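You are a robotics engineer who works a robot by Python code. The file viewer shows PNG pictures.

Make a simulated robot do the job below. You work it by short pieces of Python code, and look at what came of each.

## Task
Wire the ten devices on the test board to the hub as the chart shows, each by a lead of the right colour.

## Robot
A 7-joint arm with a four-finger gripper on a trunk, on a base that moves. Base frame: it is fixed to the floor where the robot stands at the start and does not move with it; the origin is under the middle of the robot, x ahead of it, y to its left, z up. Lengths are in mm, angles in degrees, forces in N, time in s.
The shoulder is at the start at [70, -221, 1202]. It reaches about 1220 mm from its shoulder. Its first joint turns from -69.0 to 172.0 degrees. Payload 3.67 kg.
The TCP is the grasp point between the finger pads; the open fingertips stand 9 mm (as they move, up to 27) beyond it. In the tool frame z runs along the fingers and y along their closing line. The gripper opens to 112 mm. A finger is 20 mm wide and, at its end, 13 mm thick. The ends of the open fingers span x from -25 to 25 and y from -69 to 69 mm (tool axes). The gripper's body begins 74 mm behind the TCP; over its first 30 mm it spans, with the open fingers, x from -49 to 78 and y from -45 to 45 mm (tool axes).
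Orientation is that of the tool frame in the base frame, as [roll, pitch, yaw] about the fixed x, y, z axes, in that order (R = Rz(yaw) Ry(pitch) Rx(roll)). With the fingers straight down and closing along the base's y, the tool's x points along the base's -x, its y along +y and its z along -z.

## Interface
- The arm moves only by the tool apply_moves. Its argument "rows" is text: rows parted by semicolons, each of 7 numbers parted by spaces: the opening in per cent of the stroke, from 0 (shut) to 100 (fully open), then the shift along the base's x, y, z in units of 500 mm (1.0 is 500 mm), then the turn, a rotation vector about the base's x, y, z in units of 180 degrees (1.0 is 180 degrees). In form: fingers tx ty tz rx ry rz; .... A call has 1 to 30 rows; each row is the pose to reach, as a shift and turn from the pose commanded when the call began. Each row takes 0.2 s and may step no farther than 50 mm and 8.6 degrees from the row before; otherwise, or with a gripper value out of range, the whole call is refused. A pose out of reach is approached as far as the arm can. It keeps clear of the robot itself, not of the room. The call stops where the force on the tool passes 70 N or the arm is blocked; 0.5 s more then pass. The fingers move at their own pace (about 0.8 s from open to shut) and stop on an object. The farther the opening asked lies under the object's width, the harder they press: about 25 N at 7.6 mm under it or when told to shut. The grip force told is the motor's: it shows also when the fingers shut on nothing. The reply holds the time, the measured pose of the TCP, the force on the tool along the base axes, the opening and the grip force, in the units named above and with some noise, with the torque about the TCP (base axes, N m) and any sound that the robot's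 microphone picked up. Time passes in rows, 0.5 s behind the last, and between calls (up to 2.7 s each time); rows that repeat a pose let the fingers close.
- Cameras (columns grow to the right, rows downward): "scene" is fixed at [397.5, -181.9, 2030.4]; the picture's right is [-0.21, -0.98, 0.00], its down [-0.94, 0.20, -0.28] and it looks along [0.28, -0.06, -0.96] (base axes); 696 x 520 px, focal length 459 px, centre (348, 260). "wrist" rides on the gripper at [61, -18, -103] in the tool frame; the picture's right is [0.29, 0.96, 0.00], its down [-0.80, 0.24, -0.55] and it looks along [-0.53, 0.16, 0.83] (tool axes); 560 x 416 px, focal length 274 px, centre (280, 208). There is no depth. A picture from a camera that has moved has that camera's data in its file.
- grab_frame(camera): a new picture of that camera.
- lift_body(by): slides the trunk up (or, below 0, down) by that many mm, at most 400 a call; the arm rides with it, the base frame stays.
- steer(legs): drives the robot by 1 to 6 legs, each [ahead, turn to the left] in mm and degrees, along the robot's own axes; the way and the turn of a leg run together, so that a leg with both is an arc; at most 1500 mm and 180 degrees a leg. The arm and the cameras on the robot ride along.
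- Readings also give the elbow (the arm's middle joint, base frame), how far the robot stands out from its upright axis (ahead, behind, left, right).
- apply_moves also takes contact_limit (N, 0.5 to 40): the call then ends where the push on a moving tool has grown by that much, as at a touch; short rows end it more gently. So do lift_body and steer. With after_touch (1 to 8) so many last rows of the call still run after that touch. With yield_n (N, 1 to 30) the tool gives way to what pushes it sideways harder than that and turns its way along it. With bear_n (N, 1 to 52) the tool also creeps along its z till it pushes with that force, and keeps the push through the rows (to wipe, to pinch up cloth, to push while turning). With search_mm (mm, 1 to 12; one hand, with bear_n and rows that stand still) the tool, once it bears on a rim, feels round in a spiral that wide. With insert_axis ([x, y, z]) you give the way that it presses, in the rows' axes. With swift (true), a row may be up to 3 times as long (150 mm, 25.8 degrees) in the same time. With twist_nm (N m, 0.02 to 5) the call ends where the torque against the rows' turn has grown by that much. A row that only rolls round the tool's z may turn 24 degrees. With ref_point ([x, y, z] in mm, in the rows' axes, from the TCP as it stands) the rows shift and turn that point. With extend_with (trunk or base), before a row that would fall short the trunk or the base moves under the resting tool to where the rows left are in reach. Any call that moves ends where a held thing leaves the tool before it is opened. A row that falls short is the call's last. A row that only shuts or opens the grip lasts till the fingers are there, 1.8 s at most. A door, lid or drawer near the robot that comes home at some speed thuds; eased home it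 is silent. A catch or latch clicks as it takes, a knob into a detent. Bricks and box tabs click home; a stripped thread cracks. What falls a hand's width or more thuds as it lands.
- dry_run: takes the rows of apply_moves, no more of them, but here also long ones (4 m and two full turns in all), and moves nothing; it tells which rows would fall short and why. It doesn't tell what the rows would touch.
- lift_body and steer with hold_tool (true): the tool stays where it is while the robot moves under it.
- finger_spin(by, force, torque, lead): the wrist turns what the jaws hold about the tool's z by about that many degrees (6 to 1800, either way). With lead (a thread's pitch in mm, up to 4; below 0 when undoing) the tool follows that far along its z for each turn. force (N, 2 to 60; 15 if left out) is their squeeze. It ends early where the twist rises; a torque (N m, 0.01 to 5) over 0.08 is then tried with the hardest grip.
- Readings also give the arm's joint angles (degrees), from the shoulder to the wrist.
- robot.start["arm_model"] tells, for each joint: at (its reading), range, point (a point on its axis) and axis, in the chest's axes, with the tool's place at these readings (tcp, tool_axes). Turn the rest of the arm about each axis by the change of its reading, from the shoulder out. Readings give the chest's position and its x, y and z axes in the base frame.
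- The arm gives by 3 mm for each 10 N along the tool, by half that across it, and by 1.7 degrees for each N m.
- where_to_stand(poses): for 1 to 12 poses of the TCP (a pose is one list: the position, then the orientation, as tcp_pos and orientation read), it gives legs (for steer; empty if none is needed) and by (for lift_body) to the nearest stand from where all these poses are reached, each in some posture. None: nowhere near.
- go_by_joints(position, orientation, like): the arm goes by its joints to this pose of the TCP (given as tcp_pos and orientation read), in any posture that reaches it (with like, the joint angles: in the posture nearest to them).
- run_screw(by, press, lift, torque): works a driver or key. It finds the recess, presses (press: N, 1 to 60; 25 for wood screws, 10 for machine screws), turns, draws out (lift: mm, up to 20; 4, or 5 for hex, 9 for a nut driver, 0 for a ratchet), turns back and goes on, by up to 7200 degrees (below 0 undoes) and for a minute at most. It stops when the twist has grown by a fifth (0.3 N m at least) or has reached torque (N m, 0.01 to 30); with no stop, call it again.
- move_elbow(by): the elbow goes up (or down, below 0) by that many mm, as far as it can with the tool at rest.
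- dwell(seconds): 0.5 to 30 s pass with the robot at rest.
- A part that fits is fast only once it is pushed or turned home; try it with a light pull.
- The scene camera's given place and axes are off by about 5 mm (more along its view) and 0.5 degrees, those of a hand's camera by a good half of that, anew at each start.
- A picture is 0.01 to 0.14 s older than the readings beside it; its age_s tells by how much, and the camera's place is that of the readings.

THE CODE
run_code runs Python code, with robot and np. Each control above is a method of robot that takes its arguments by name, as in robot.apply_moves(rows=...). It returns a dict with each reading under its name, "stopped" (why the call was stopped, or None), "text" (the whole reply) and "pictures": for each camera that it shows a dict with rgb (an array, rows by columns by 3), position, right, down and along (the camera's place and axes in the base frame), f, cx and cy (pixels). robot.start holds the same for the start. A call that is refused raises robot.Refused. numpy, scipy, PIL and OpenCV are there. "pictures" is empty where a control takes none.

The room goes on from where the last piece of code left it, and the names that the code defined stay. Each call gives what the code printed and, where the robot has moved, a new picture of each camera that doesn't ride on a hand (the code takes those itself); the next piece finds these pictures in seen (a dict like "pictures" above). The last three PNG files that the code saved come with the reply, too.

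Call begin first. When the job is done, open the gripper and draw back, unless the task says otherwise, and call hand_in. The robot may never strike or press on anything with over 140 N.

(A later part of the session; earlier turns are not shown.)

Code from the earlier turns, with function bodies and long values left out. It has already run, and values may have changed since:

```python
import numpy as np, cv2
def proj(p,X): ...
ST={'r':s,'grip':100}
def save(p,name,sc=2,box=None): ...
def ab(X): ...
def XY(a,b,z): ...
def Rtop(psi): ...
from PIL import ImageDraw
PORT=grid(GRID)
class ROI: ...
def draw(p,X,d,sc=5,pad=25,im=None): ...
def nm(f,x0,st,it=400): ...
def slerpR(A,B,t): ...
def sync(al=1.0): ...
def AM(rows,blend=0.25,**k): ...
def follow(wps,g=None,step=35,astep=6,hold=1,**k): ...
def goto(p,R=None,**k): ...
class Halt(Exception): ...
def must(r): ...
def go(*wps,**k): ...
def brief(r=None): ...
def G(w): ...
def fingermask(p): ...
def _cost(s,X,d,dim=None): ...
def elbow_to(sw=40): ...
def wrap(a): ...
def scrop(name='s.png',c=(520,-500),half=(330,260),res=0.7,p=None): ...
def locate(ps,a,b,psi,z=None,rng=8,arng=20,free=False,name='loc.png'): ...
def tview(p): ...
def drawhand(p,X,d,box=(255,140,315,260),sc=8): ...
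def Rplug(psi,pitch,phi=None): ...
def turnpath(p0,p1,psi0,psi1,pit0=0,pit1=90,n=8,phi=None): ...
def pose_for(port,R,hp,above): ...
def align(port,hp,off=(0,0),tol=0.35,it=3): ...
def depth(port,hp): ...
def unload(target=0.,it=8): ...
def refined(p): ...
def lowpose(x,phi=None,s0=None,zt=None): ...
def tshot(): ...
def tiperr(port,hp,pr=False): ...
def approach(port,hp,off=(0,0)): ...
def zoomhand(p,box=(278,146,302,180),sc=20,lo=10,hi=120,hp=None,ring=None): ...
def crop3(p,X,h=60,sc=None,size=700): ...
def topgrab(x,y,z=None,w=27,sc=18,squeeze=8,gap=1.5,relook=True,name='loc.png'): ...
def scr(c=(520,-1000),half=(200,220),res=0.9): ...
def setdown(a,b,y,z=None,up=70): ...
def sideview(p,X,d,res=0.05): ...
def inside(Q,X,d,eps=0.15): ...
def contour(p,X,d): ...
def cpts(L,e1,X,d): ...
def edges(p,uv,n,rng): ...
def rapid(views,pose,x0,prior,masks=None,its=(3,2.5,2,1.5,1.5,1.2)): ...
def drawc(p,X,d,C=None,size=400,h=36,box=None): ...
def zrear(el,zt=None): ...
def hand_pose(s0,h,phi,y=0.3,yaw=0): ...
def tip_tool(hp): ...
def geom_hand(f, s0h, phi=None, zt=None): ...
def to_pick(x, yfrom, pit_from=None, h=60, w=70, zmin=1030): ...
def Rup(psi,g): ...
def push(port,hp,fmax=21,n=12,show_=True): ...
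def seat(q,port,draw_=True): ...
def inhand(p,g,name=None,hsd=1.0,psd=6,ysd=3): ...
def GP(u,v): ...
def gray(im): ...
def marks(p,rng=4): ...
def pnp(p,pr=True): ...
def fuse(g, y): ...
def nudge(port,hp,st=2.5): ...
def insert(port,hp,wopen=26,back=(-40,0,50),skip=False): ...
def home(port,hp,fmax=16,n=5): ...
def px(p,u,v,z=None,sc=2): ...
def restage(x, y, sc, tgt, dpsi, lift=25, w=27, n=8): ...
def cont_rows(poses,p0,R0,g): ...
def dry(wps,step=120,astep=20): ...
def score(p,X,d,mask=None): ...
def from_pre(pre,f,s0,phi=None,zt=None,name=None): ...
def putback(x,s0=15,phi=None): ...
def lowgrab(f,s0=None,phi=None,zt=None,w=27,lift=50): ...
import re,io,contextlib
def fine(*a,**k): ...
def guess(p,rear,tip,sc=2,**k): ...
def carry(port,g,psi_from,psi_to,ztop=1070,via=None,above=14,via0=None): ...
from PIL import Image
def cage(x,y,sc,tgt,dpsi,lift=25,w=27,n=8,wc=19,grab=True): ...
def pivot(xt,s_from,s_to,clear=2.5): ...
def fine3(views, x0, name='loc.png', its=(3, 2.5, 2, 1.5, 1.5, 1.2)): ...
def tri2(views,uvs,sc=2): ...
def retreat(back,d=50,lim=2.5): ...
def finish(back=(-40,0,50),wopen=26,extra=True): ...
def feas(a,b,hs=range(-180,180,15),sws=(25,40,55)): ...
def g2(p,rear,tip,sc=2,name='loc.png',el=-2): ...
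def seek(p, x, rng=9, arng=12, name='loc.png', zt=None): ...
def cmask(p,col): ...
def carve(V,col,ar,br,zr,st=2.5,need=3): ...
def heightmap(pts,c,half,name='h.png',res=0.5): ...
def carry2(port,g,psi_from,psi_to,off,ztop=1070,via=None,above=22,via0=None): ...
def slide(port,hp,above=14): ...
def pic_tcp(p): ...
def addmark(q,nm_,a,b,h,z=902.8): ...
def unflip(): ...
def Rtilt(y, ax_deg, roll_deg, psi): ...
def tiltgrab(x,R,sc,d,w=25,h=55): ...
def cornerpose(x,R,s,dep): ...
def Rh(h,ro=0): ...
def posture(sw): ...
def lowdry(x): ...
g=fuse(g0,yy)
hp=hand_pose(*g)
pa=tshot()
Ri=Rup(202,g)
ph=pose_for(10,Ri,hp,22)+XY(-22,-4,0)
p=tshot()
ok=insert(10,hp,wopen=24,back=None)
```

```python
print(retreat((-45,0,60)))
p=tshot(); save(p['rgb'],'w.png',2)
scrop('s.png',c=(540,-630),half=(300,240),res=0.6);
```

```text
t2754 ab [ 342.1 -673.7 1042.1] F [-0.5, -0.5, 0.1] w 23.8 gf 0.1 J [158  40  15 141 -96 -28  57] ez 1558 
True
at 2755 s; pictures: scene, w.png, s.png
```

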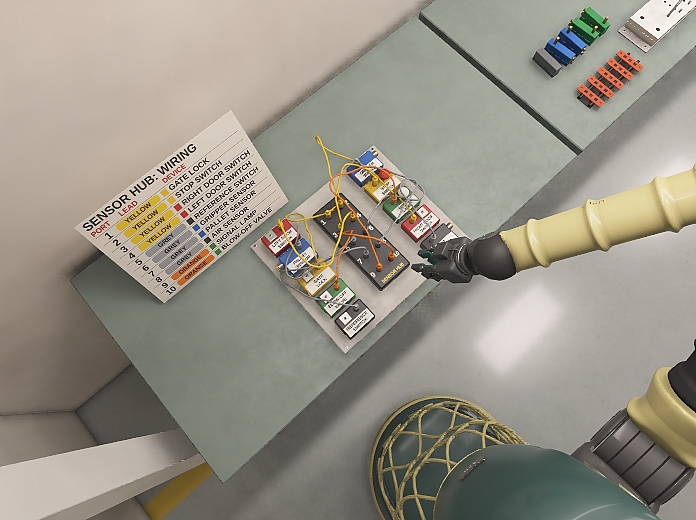

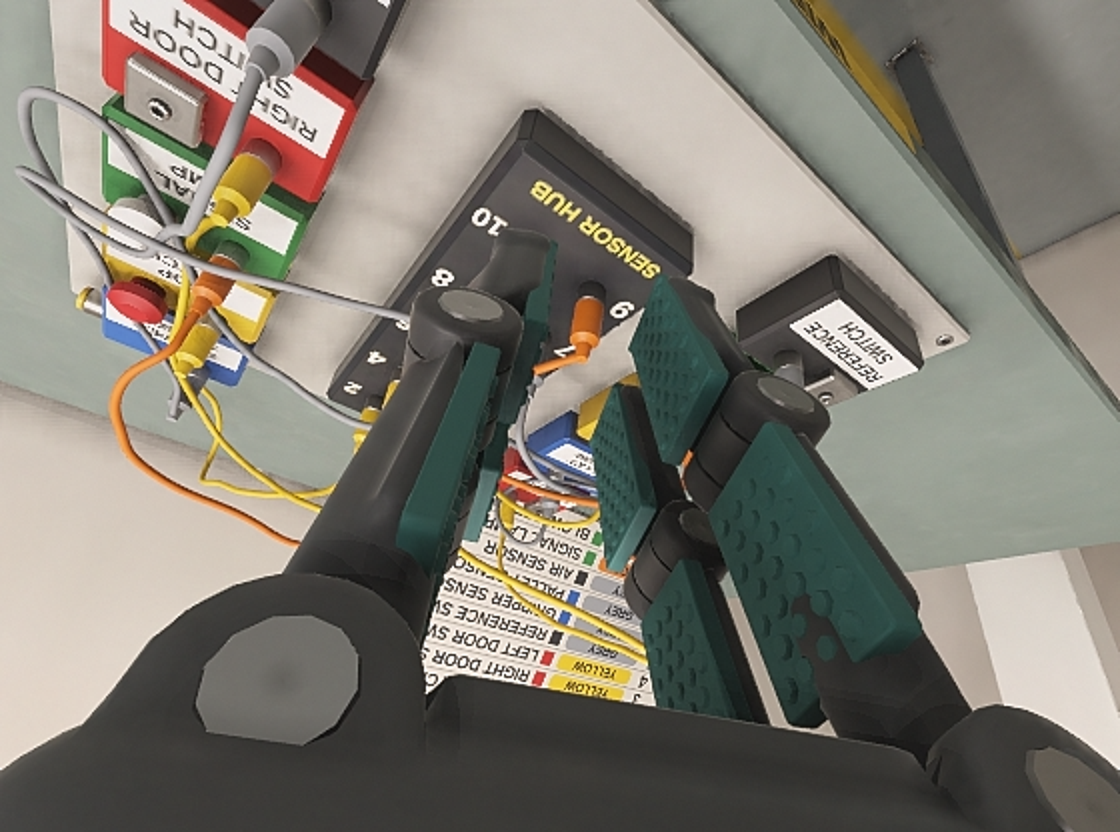

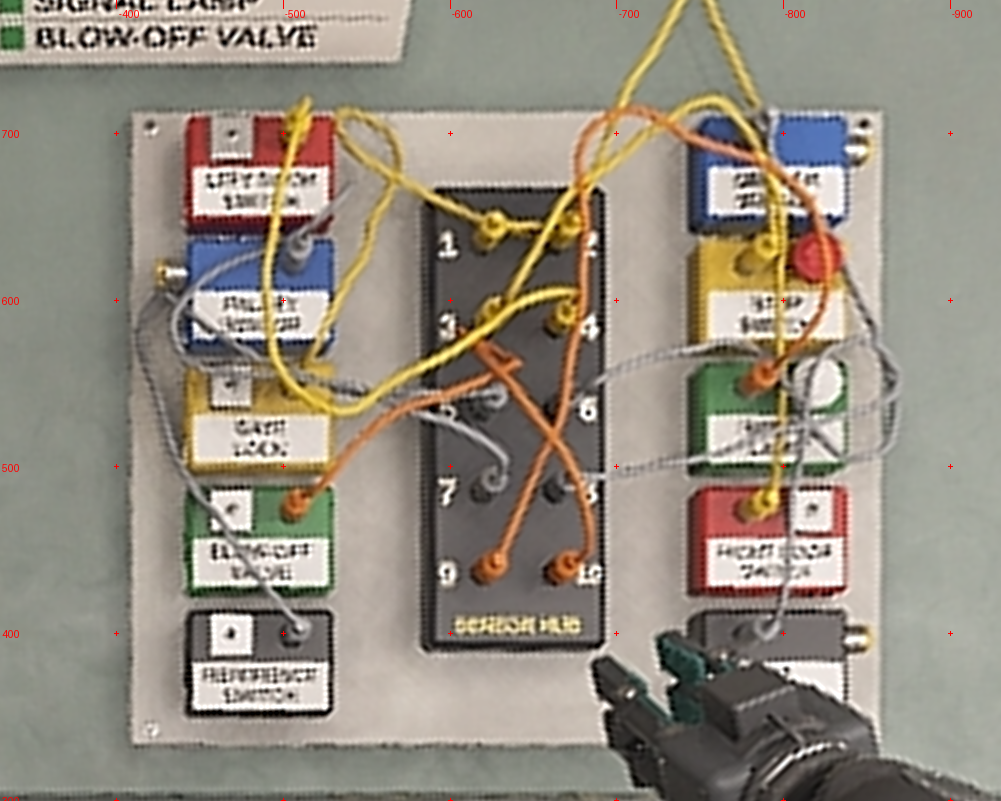

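```python
must(goto(XY(350,-670,1130),step=12,contact_limit=3))
go((XY(400,-660,1135),Rtop(10)),g=100,step=20); brief()
V=[]
for a,b,y in [(440,-640,0),(450,-770,0),(570,-770,0),(570,-640,0),(560,-510,0),(440,-510,0)]:
    go((XY(a,b,1130),Rtop(y)),step=25,hold=3)
    q=refined(tshot()); V.append(q); brief()
Image.fromarray(np.vstack([np.hstack([V[4]['rgb'],V[3]['rgb'],V[2]['rgb']]),np.hstack([V[5]['rgb'],V[0]['rgb'],V[1]['rgb']])])).save('m.png')
```

```text
t2760 ab [ 400.8 -660.6 1136. ] F [-0.3, 0.0, 1.2] w 112.1 gf 0.0 J [154  32  28 120 -48 -59  32] ez 1584 
pnp ['6', '7', '8', '9', '10', 'hub', 'hub', 'hub', 'ref', 'ref', 'ref', 'ref', 'ref', 'ref', 'blow', 'blow', 'blow', 'blow', 'blow', 'gate', 'gate', 'gate', 'pal', 'rdoor', 'rdoor', 'rdoor', 'rdoor'] res 0.13 vs reading [-0.03  0.59 -0.66]
t2762 ab [ 440.  -640.9 1130. ] F [0.3, 0.5, -0.3] w 112.1 gf 0.1 J [150  27  28 115 -45 -57  40] ez 1589 
pnp ['6', '8', '10', 'hub', 'hub', 'hub', 'ref', 'ref', 'ref', 'blow', 'blow', 'blow', 'blow', 'blow', 'blow', 'rdoor', 'rdoor', 'rdoor', 'rdoor', 'rdoor', 'stop', 'stop'] res 0.11 vs reading [-0.15  0.74 -0.76]
t2765 ab [ 449.4 -768.9 1130.2] F [0.2, 0.9, 0.3] w 112.1 gf 0.2 J [153  37  21 111 -49 -62  30] ez 1556 
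pnp ['2', '4', '6', 'gate', 'pal', 'pal', 'pal', 'lamp', 'stop', 'stop', 'stop', 'gER'] res 0.35 vs reading [ 0.11  0.23 -0.59]
t2768 ab [ 570.  -769.3 1130.6] F [-0.4, 0.1, 0.4] w 112.1 gf 0.1 J [141  32  27  93 -45 -66  24] ez 1527 
pnp ['1', '2', '4', '6', 'blow', 'gate', 'gate', 'pal', 'pal', 'pal', 'pal', 'pal', 'left', 'stop', 'stop', 'stop', 'grip'] res 0.13 vs reading [-0.48  0.44  0.88]
t2770 ab [ 570.5 -640.3 1129.1] F [1.1, -0.3, -0.3] w 112.1 gf 0.1 J [140  23  31  95 -41 -63  32] ez 1544 
pnp ['1', '3', 'gate', 'gate', 'gate', 'gate', 'gate', 'pal', 'pal', 'pal', 'pal', 'left', 'left', 'left', 'left', 'left', 'stop', 'stop', 'grip'] res 0.18 vs reading [-0.18  0.22  0.86]
t2773 ab [ 559.5 -509.9 1130. ] F [-0.1, -0.1, -0.4] w 112.1 gf 0.0 J [138  14  37  95 -38 -61  40] ez 1558 
pnp ['3', '7', '8', '9', 'hub', 'ref', 'ref', 'ref', 'ref', 'ref', 'blow', 'blow', 'blow', 'blow', 'blow', 'gate', 'gate', 'gate', 'gate', 'rdoor', 'lamp'] res 0.12 vs reading [-0.22 -0.21  0.37]
t2775 ab [ 439.8 -508.8 1129.8] F [0.2, 0.0, -0.2] w 112.1 gf 0.0 J [148  16  36 112 -39 -55  47] ez 1604
at 2775 s; pictures: scene, m.png
```

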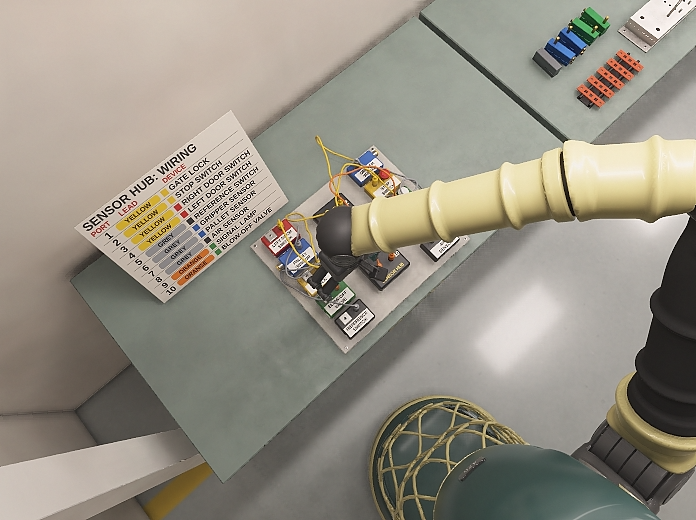

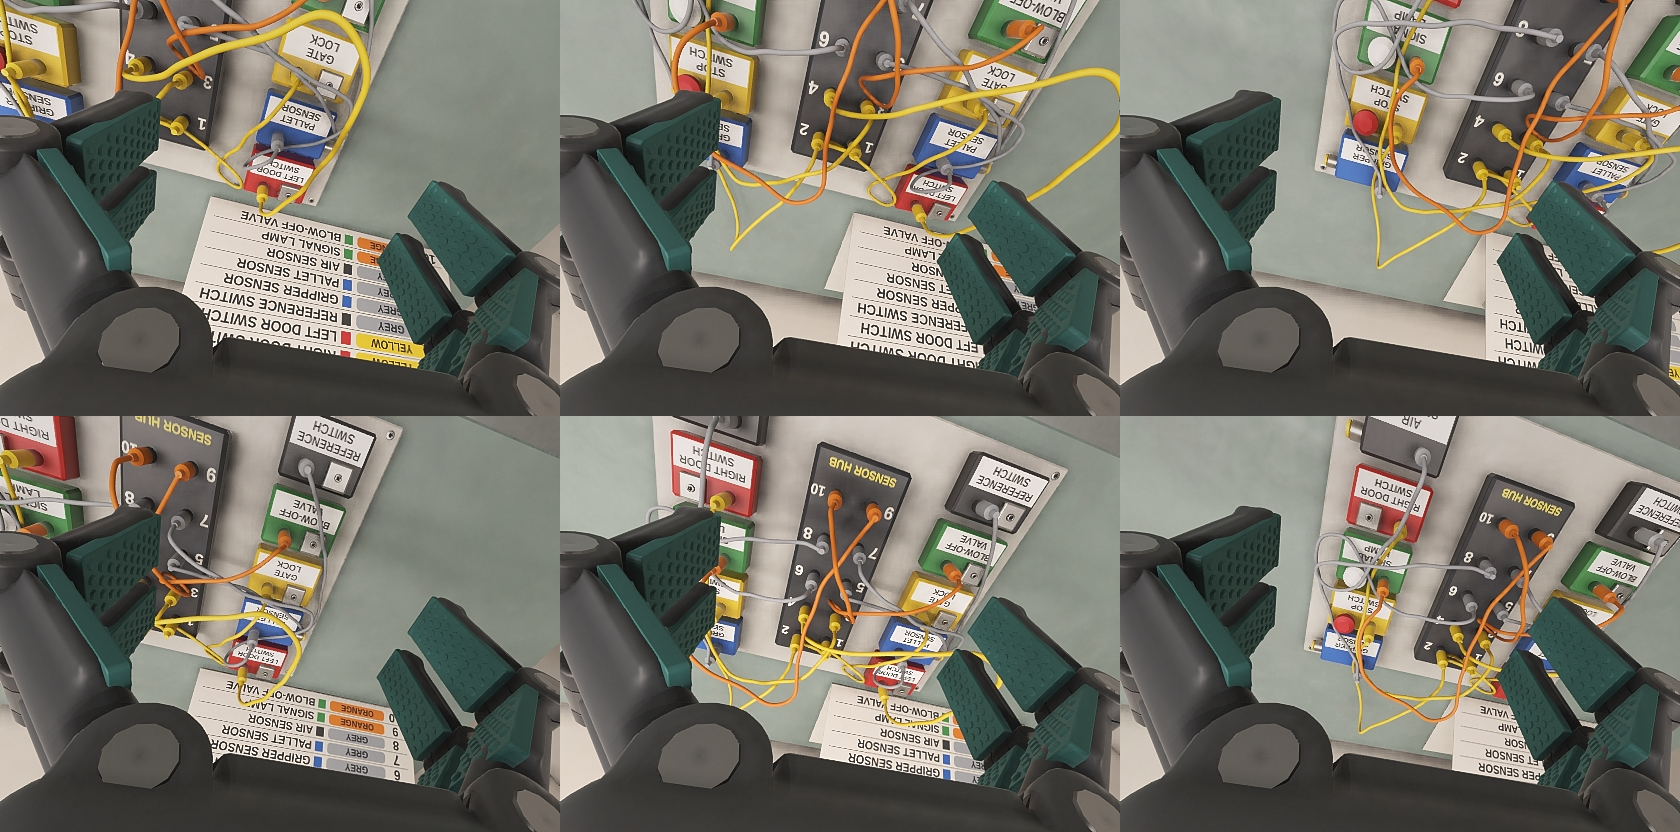

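```python
def seatall(V,ports,nbest=3):
    rows=[]
    for port in ports:
        cand=[]
        for i,q in enumerate(V):
            M=fingermask(q); ok=True
            for h in (0,18,40):
                u,v=proj(q,PORT[port]+[0,0,h])
                if not(12<u<548 and 12<v<400) or M[int(v),int(u)]: ok=False
            if ok:
                L=np.linalg.norm(np.array(proj(q,PORT[port]+[0,0,10]))-np.array(proj(q,PORT[port])))/10
                cand.append((L,i))
        cand.sort(reverse=True); out=[]; ims=[]
        for L,i in cand[:nbest]:
            b=io.StringIO()
            with contextlib.redirect_stdout(b):
                try: im=seat(V[i],port)
                except Exception as e: im=None; print('fail')
            out.append('v%d %.2fpx/mm %s'%(i,L,b.getvalue().split(' ',1)[-1]))
            if im is not None: ims.append(np.array(im))
        print(port,' '.join(out))
        if ims:
            I=Image.fromarray(ims[0]).resize((300,300)); ImageDraw.Draw(I).text((5,5),str(port),fill=(255,255,255),font_size=24); rows.append(np.array(I))
        else: rows.append(np.zeros((300,300,3),np.uint8))
    return rows
allp=list(range(1,11))+['gate','stop','rdoor','left','ref','grip','pal','air','lamp','blow']
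rows=seatall(V,allp)
Image.fromarray(np.vstack([np.hstack(rows[i:i+5]) for i in range(0,20,5)])).save('m.png')
```

```text
1 v5 0.45px/mm gap -1.1 res 0.27 |  v1 0.45px/mm gap -0.0 res 0.44 |  v2 0.43px/mm gap 0.0 res 0.24 | 
2 v5 0.49px/mm gap 1.8 res 0.08 |  v1 0.43px/mm gap -0.2 res 0.18 |  v4 0.42px/mm gap -8.3 res 0.17 | 
3 v1 0.44px/mm gap -1.2 res 0.20 |  v2 0.43px/mm gap -1.3 res 0.17 |  v5 0.42px/mm gap 0.1 res 0.30 | 
4 v5 0.47px/mm gap -1.0 res 0.20 |  v1 0.41px/mm gap 1.8 res 0.38 |  v4 0.40px/mm gap -1.6 res 0.43 | 
5 v2 0.46px/mm gap 0.7 res 0.51 |  v1 0.43px/mm gap 0.9 res 0.42 |  v5 0.38px/mm gap 5.1 res 0.31 | 
6 v1 0.39px/mm gap -1.5 res 0.18 |  v2 0.37px/mm gap -2.6 res 0.26 |  v0 0.33px/mm gap 0.4 res 0.41 | 
7 v2 0.54px/mm gap -0.4 res 0.23 |  v1 0.43px/mm gap -0.3 res 0.20 |  v5 0.33px/mm gap 0.3 res 0.23 | 
8 v2 0.44px/mm gap -2.4 res 0.19 |  v5 0.41px/mm gap 1.3 res 0.14 |  v1 0.37px/mm gap -0.0 res 0.18 | 
9 v1 0.44px/mm gap -0.2 res 0.30 |  v5 0.28px/mm gap 2.2 res 0.29 |  v0 0.20px/mm gap 2.8 res 0.29 | 
10 v5 0.41px/mm gap 0.6 res 0.29 |  v1 0.36px/mm gap 0.0 res 0.22 |  v0 0.16px/mm gap 4.2 res 0.20 | 
gate v2 0.64px/mm gap -0.9 res 0.26 |  v0 0.42px/mm gap -1.0 res 0.29 |  v3 0.41px/mm gap -1.1 res 0.29 | 
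stop v5 0.63px/mm gap -14.7 res 0.00 |  v0 0.46px/mm gap 1.3 res 0.21 |  v1 0.40px/mm gap 0.2 res 0.29 | 
rdoor v0 0.36px/mm gap -0.2 res 0.20 |  v1 0.23px/mm gap -0.9 res 0.12 | 
left v0 0.46px/mm gap -0.9 res 0.40 |  v5 0.44px/mm gap -1.7 res 0.30 |  v3 0.42px/mm gap -0.2 res 0.22 | 
ref v1 0.67px/mm gap -1.2 res 0.20 |  v0 0.43px/mm gap -1.0 res 0.15 |  v5 0.10px/mm gap 0.2 res 0.17 | 
grip v4 0.65px/mm gap -2.2 res 0.00 |  v5 0.61px/mm gap -14.8 res 0.00 |  v0 0.49px/mm gap -1.8 res 0.27 | 
pal v2 0.56px/mm gap -1.3 res 0.29 |  v1 0.51px/mm gap -23.5 res 0.05 |  v0 0.44px/mm gap -3.7 res 0.33 | 
air v1 0.08px/mm gap 8.1 res 0.21 | 
lamp v5 0.67px/mm gap 0.2 res 0.19 |  v0 0.42px/mm gap 0.7 res 0.28 |  v3 0.35px/mm gap -0.3 res 0.19 | 
blow v1 0.58px/mm gap 0.4 res 0.20 |  v3 0.53px/mm gap 0.6 res 0.25 |  v0 0.40px/mm gap 0.8 res 0.20 |
at 2775 s; pictures: m.png
```

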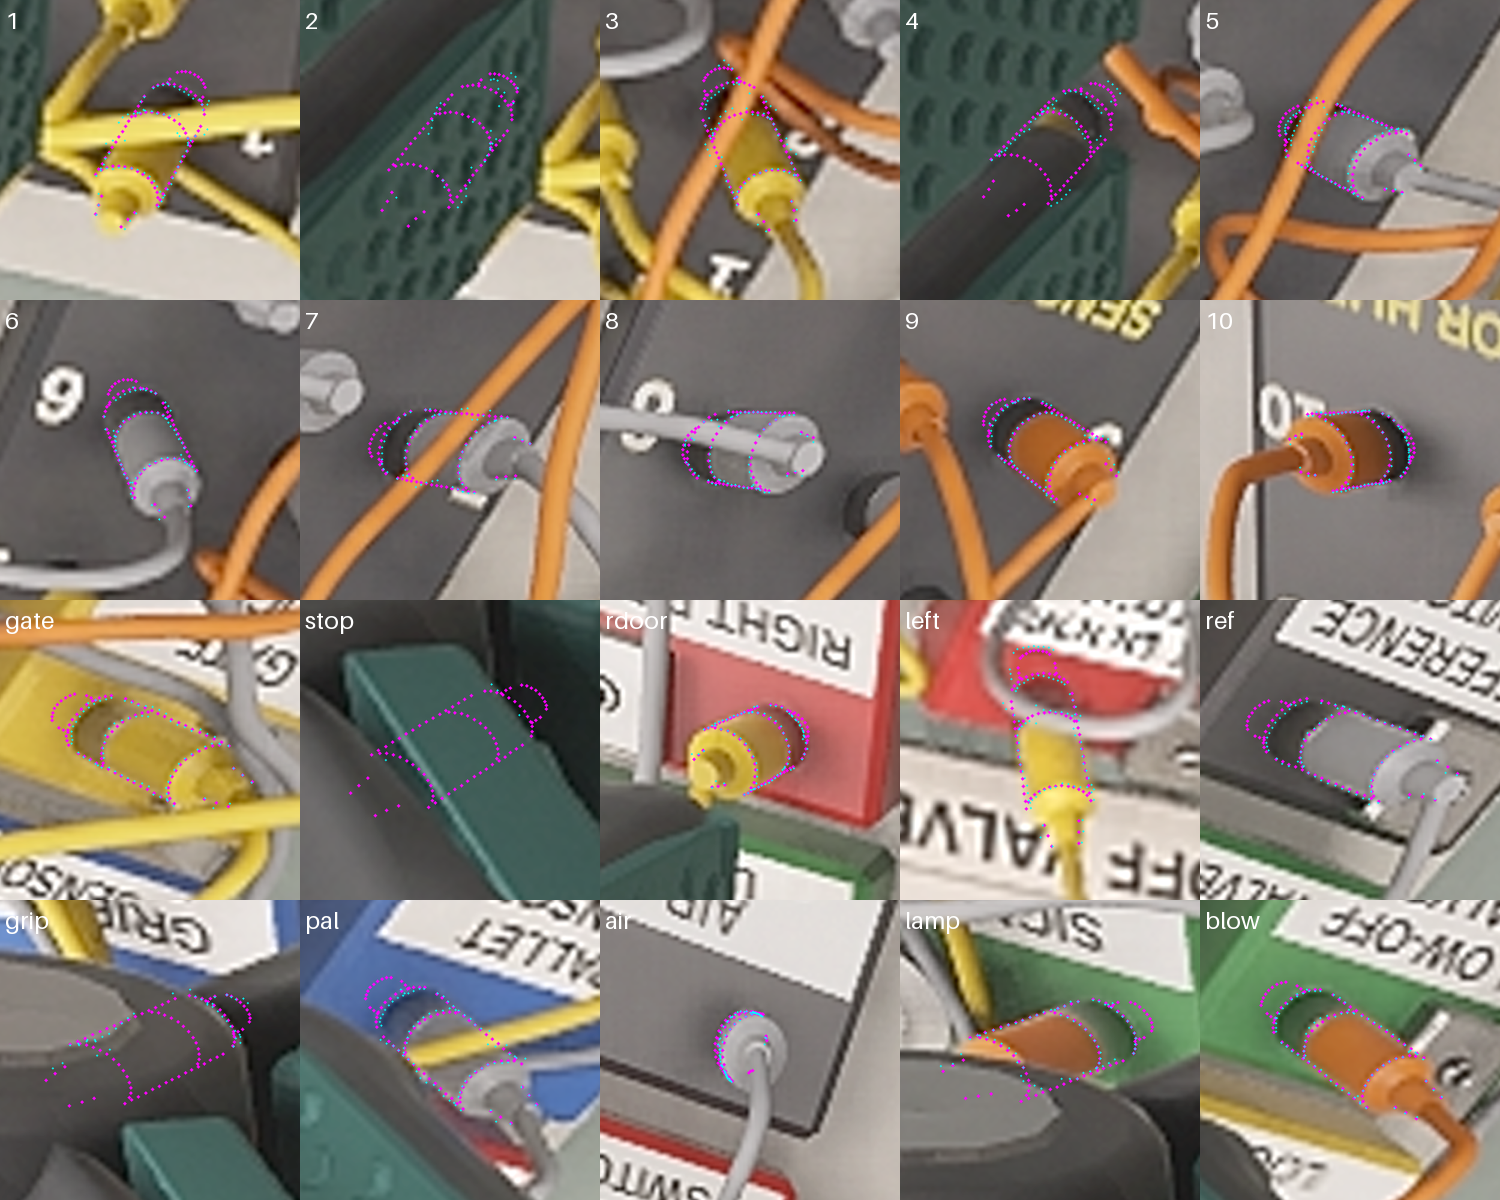

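```python
def ray(q,u,v):
    d=np.array(q['along'])+np.array(q['right'])*(u-q['cx'])/q['f']+np.array(q['down'])*(v-q['cy'])/q['f']; return np.array(q['position']),d/np.linalg.norm(d)
def tri2(*rs):
    A=sum(np.eye(3)-np.outer(d,d) for o,d in rs); b=sum((np.eye(3)-np.outer(d,d))@o for o,d in rs); return np.linalg.solve(A,b)
print(ab(tri2(ray(V[4],335,18),ray(V[3],540,70))))
W=[]
for a,b,y in [(430,-620,-95),(560,-620,-70),(620,-640,-80),(600,-520,-75),(560,-600,0),(640,-650,75),(520,-660,70)]:
    go((XY(a,b,1140),Rtop(y)),step=25,hold=3)
    q=refined(tshot()); W.append(q); brief()
Image.fromarray(np.vstack([np.hstack([W[0]['rgb'],W[1]['rgb'],W[2]['rgb']]),np.hstack([W[3]['rgb'],W[5]['rgb'],W[6]['rgb']])])).save('m.png')
```

```text
[ 487.93 -503.   1042.66]
pnp ['1', '3', '4', '6', '7', '9', 'hub', 'hub', 'hub', 'left', 'air', 'rdoor', 'rdoor', 'stop'] res 0.18 vs reading [-0.06  0.5   1.05]
t2780 ab [ 429.9 -620.9 1139.2] F [-0.1, 0.4, 0.2] w 112.1 gf 0.0 J [159   6  12 115 -13 -46 110] ez 1669 
pnp ['1', '3', 'hub', 'left', 'left', 'left', 'left', 'air', 'air', 'lamp', 'lamp', 'stop', 'stop'] res 0.12 vs reading [0.24 0.02 0.74]
t2782 ab [ 558.5 -618.9 1139.8] F [-0.4, -0.2, -0.3] w 112.1 gf 0.0 J [147  10  18  96 -21 -55  89] ez 1607 
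pnp ['1', '2', '3', '4', '6', '8', '10', 'air', 'air', 'lamp', 'stop', 'stop', 'grip'] res 0.24 vs reading [-0.4   0.39 -0.17]
t2784 ab [ 620.4 -640.  1141.2] F [0.5, 0.8, -0.5] w 112.1 gf 0.1 J [142   7  15  86 -18 -59  93] ez 1580 
pnp ['1', '3', '5', '9', 'hub', 'hub', 'hub', 'gate', 'gate', 'pal', 'pal', 'pal', 'left', 'left', 'left', 'left', 'left'] res 0.16 vs reading [-0.6  -0.42  0.13]
t2787 ab [ 601.7 -519.6 1138.4] F [0.9, 0.0, -0.4] w 112.1 gf 0.0 J [142   1  21  88 -16 -58  97] ez 1586 
pnp ['1', '2', '4', '6', 'blow', 'gate', 'gate', 'gate', 'pal', 'pal', 'pal', 'pal', 'left', 'left', 'stop', 'stop', 'stop', 'stop'] res 0.23 vs reading [ 0.18 -0.65  0.5 ]
t2791 ab [ 559.4 -599.8 1140.3] F [0.2, -0.4, 0.1] w 112.1 gf 0.0 J [141  20  32  96 -39 -62  34] ez 1562 
pnp ['2', '4', '6', '7', '8', '9', '10', 'hub', 'hub', 'gate'] res 0.16 vs reading [-0.09  0.67  0.02]
t2795 ab [ 640.4 -650.6 1139.8] F [-0.1, -0.5, 0.7] w 112.1 gf 0.0 J [128  27  46  82 -52 -74 -41] ez 1468 
pnp ['2', '4', '6', '9', '10', 'hub', 'hub', 'hub', 'ref'] res 0.15 vs reading [-0.6   0.38  0.3 ]
t2797 ab [ 518.5 -661.  1140. ] F [0.3, 0.2, 0.1] w 112.1 gf 0.0 J [138  35  42 103 -54 -70 -28] ez 1504
at 2797 s; pictures: scene, m.png
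```

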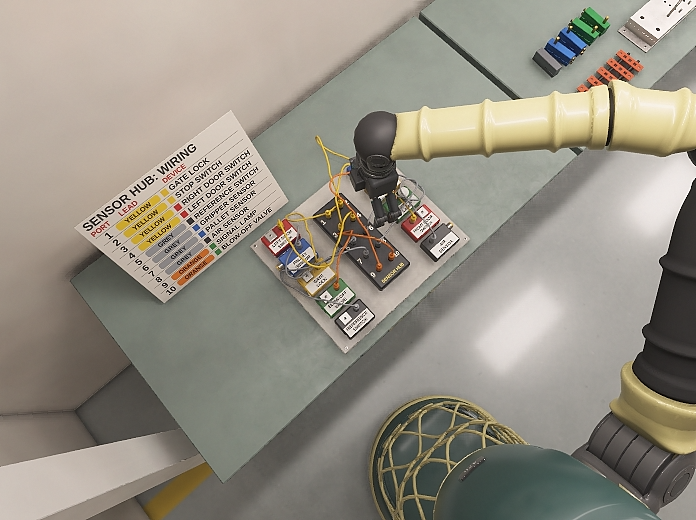

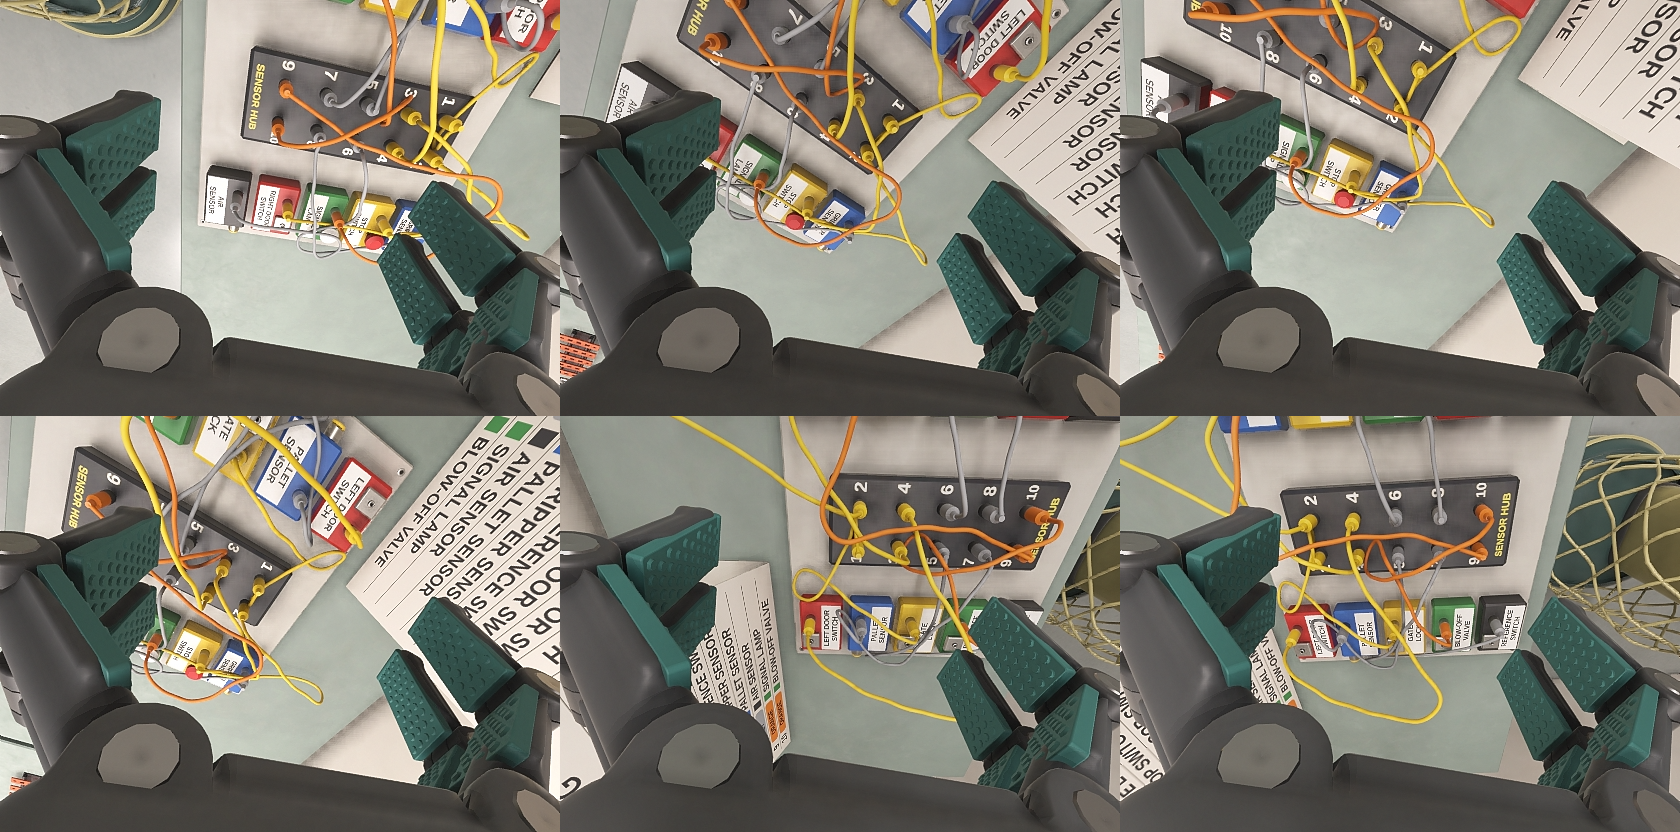

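```python
ALL=V+W
stack=np.array([q['rgb'].astype(np.float32) for q in ALL])
# open-finger mask by polygons
Mo=Image.new('L',(560,416),0); d=ImageDraw.Draw(Mo)
d.polygon([(0,110),(55,110),(118,86),(165,92),(163,155),(160,205),(137,240),(137,280),(200,300),(216,334),(390,355),(405,345),(372,262),(395,228),(410,228),(404,212),(432,176),(455,182),(520,245),(560,255),(560,416),(0,416)],fill=255)
Mo=cv2.dilate(np.array(Mo),np.ones((5,5),np.uint8))>0
rows=[]
for port in allp:
    cand=[]
    for i,q in enumerate(ALL):
        ok=True
        for h in (0,18,36,46):
            u,v=proj(q,PORT[port]+[0,0,h])
            if not(12<u<548 and 12<v<400) or Mo[int(v)-6:int(v)+7,int(u)-6:int(u)+7].any(): ok=False
        if ok: cand.append((np.linalg.norm(np.array(proj(q,PORT[port]+[0,0,10]))-np.array(proj(q,PORT[port])))/10,i))
    cand.sort(reverse=True); use=[ALL[i] for L,i in cand[:6] if L>0.25]
    pose=lambda y,vi:(PORT[port]+np.array([y[1],y[2],36+y[0]]),np.array([0,0,-1.]))
    y,C,res=rapid(use,pose,[0,0,0],lambda y:y[1:]/0.05,masks=[Mo]*len(use),its=(3,2.5,2,1.5,1.2))
    print(port,len(use),'views gap %.1f res %.2f'%(y[0],res))
    ims=[]
    for k in range(2):
        q=use[min(k,len(use)-1)]; u,v=proj(q,PORT[port]+[0,0,18]); h=24
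        c=Image.fromarray(q['rgb']).crop((int(u-h),int(v-h),int(u+h),int(v+h))).resize((192,192),Image.BICUBIC)
        if k==0: ImageDraw.Draw(c).text((4,2),str(port),fill=(255,255,255),font_size=20)
        ims.append(np.array(c))
    rows.append(np.hstack(ims))
Image.fromarray(np.vstack([np.hstack(rows[i:i+4]) for i in range(0,20,4)])).save('m.png')
```

```text
1 6 views gap -0.8 res 0.30
2 6 views gap -0.4 res 0.20
3 6 views gap -1.3 res 0.20
4 6 views gap 0.6 res 0.32
5 6 views gap -0.3 res 0.28
6 6 views gap -0.9 res 0.26
7 5 views gap -1.0 res 0.19
8 6 views gap -0.9 res 0.27
9 4 views gap -1.4 res 0.32
10 5 views gap -0.7 res 0.29
gate 6 views gap -0.4 res 0.30
stop 5 views gap 0.0 res 0.20
rdoor 1 views gap -0.4 res 0.24
left 6 views gap -0.6 res 0.27
ref 3 views gap -1.2 res 0.16
grip 5 views gap -0.7 res 0.33
pal 6 views gap -1.2 res 0.25
air 1 views gap -0.5 res 0.24
lamp 5 views gap -0.1 res 0.22
blow 5 views gap -0.1 res 0.20
at 2797 s; pictures: m.png
```

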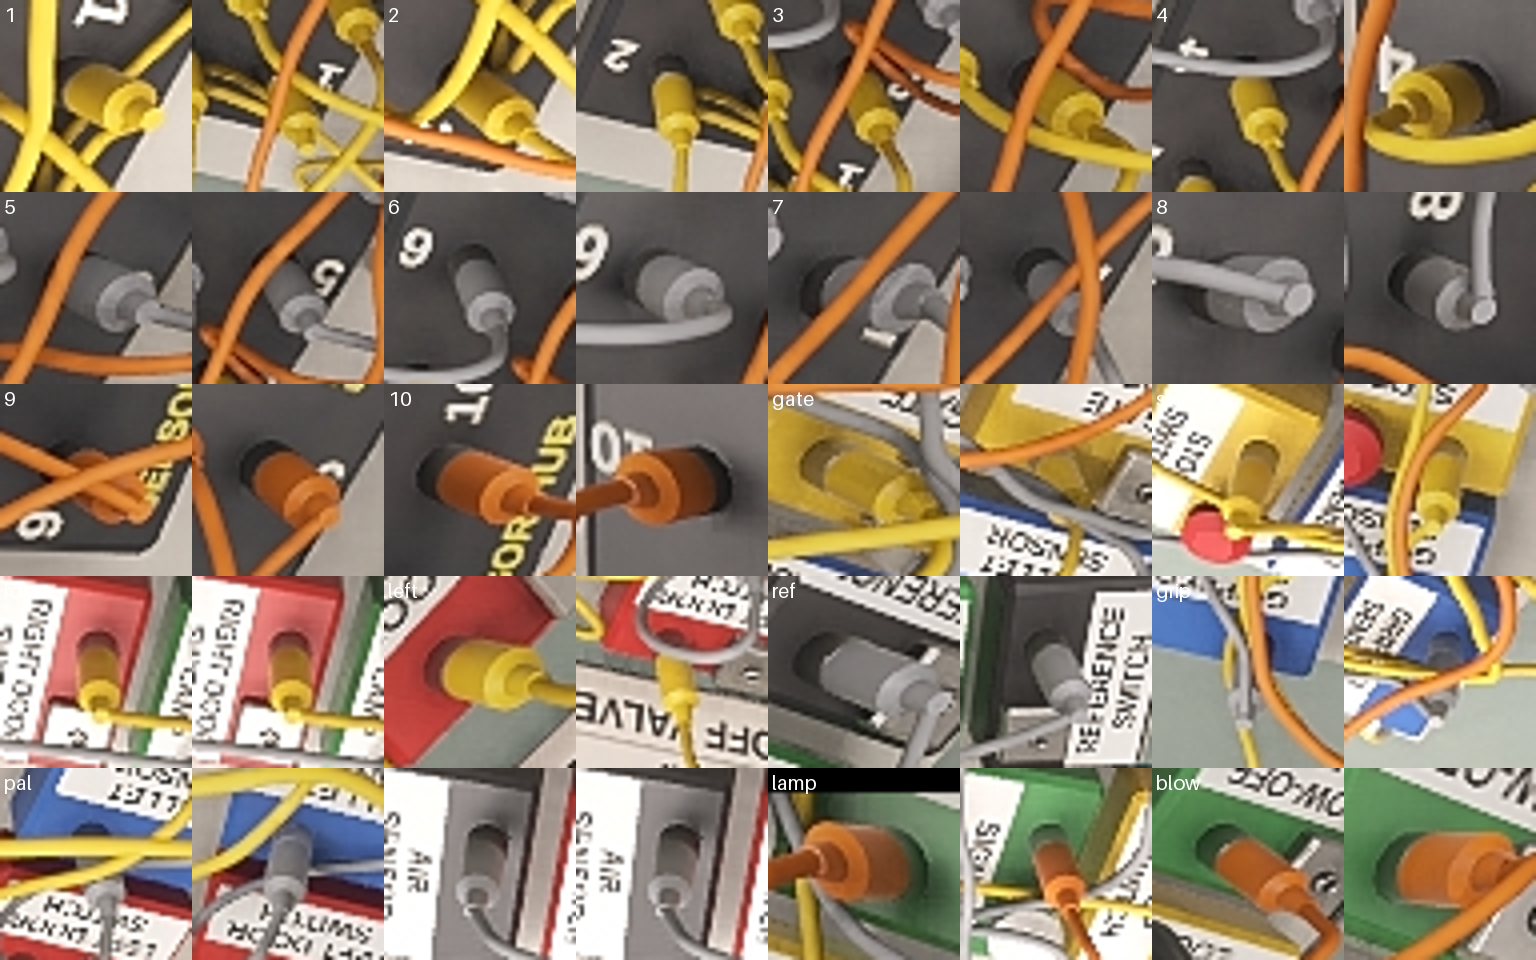

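```python
U=[]
for a,b,y in [(640,-900,80),(520,-900,80)]:
    go((XY(a,b,1135),Rtop(y)),step=25,hold=3)
    q=refined(tshot()); U.append(q); brief()
for port,q in [('grip',U[0]),('stop',U[0]),('air',U[1]),('rdoor',U[1]),('lamp',U[1])]:
    pose=lambda y,vi:(PORT[port]+np.array([y[1],y[2],36+y[0]]),np.array([0,0,-1.]))
    y,C,res=rapid([q],pose,[0,0,0],lambda y:y[1:]/0.05,masks=[Mo],its=(3,2.5,2,1.5,1.2)); print(port,'gap %.1f res %.2f'%(y[0],res))
save(U[0]['rgb'][20:280,130:470],'z.png',4); save(U[1]['rgb'][20:280,130:470],'z2.png',4)
```

```text
pnp ['air', 'rdoor', 'rdoor', 'stop', 'stop', 'stop', 'gER', 'gOR'] res 0.25 vs reading [0.26 1.31 0.65]
t2800 ab [ 639.3 -901.5 1135.3] F [0.4, -0.1, 0.1] w 112.1 gf 0.1 J [128  41  41  75 -57 -79 -65] ez 1426 
pnp ['air', 'air', 'air', 'air', 'rdoor', 'rdoor', 'rdoor', 'rdoor', 'rdoor', 'rdoor', 'lamp', 'stop', 'stop', 'stop', 'grip', 'gER', 'gOR'] res 0.24 vs reading [-1.15  0.3  -0.04]
t2803 ab [ 523.6 -899.1 1134.2] F [0.9, -0.1, -0.9] w 112.1 gf 0.1 J [140  52  37  95 -62 -78 -57] ez 1434 
grip gap -0.2 res 0.21
stop gap -1.7 res 0.29
air gap -2.0 res 0.24
rdoor gap -0.3 res 0.23
lamp gap -1.6 res 0.49
at 2803 s; pictures: scene, z.png, z2.png
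```

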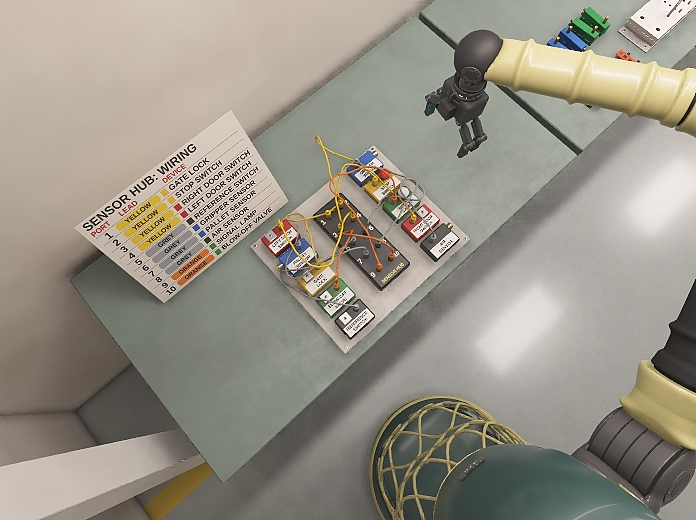

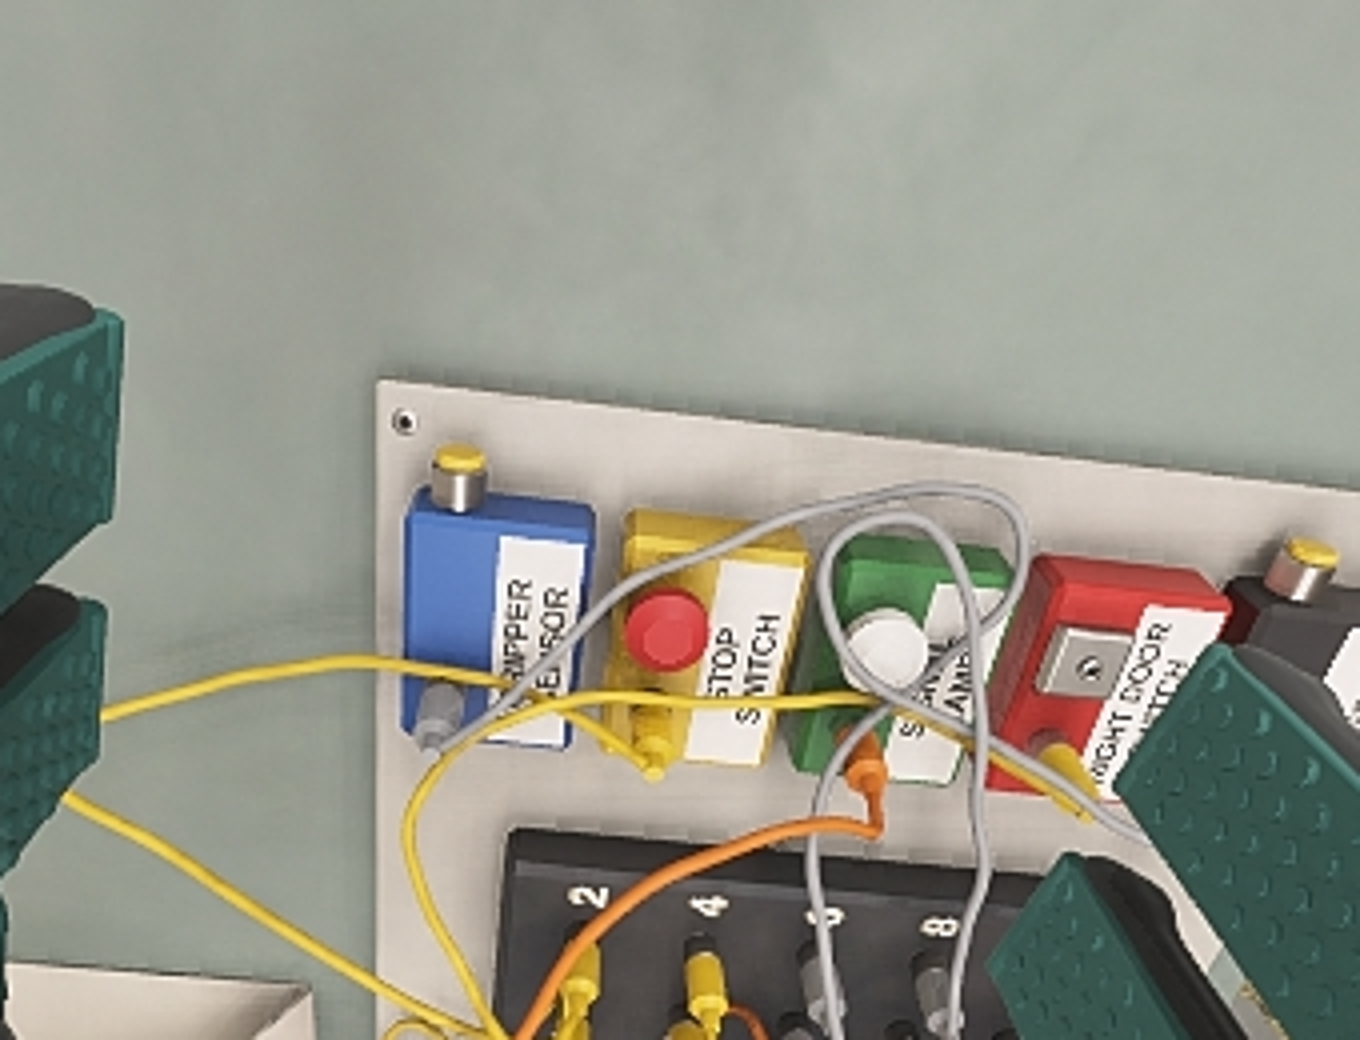

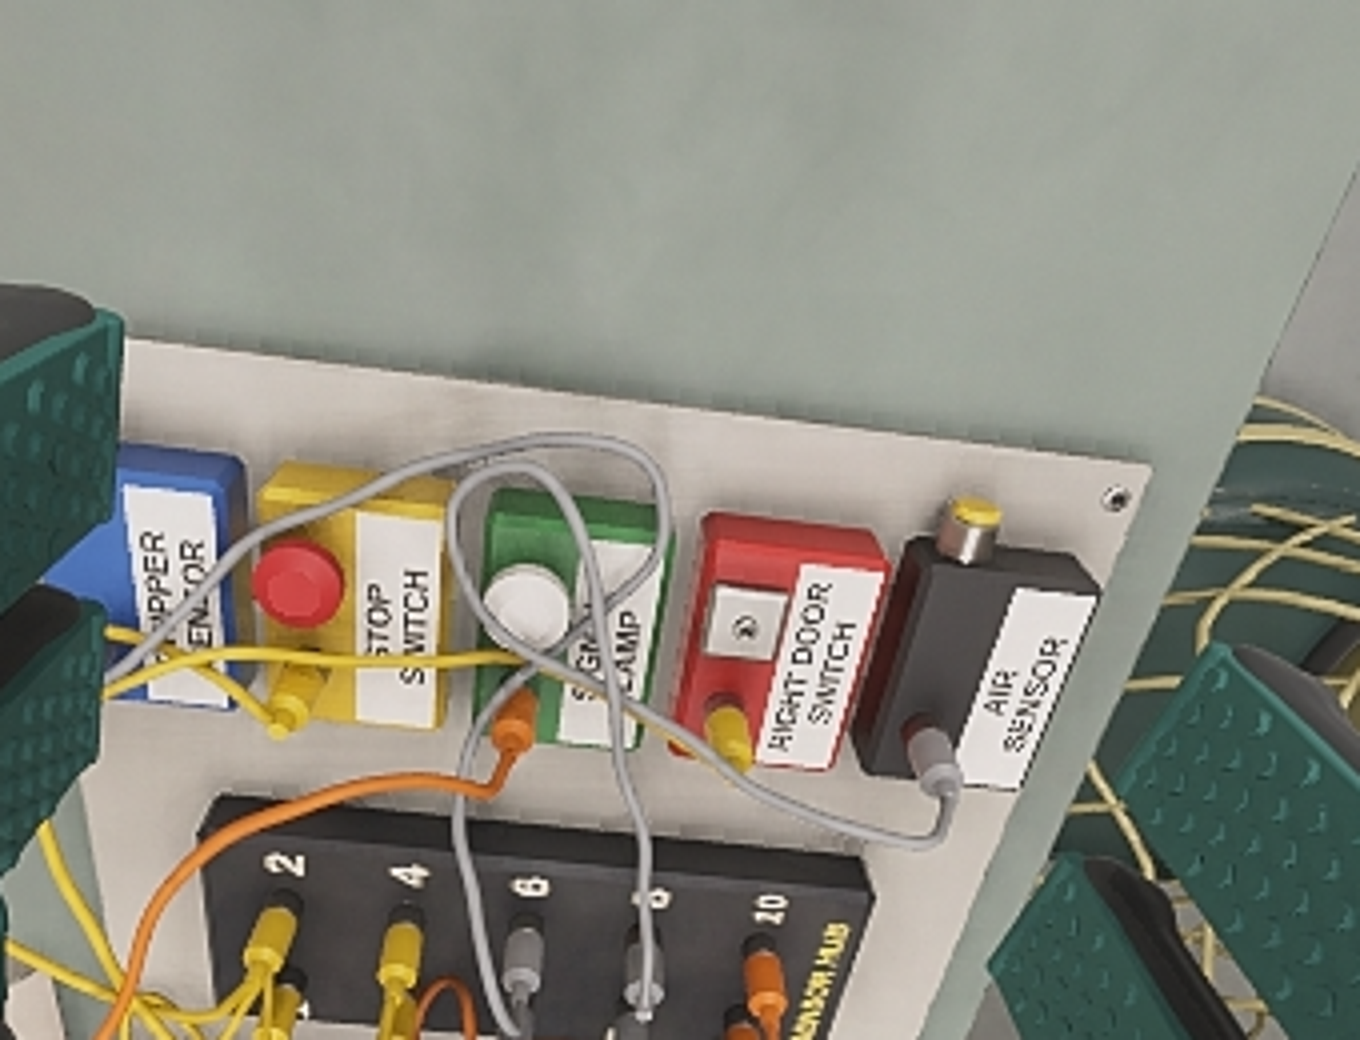

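```python
go((XY(430,-960,1170),Rtop(40)),step=25); r=robot.dwell(seconds=6); print(r['text'][-300:])
p=scrop('s.png',c=(640,-560),half=(460,360),res=0.7)
Image.fromarray(np.hstack([robot.start['pictures']['scene']['rgb'],p['rgb']])).save('m.png')
```

```text
.0, -18.6]
elbow: [532.9, -967.7, 1425.5]
trunk travel left (down, up): [-644.0, 196.0]
robot x, y, heading: [41.6, -468.8, 27.1]
stands out: [729.0, 280.0, 300.0, 762.0]
chest position: [39.5, -468.2, 1194.5]
chest axes: [[0.8911, 0.4537, -0.0002], [-0.4537, 0.8911, 0.0007], [0.0005, -0.0006, 1.0]]
at 2811 s; pictures: scene, s.png, m.png
```

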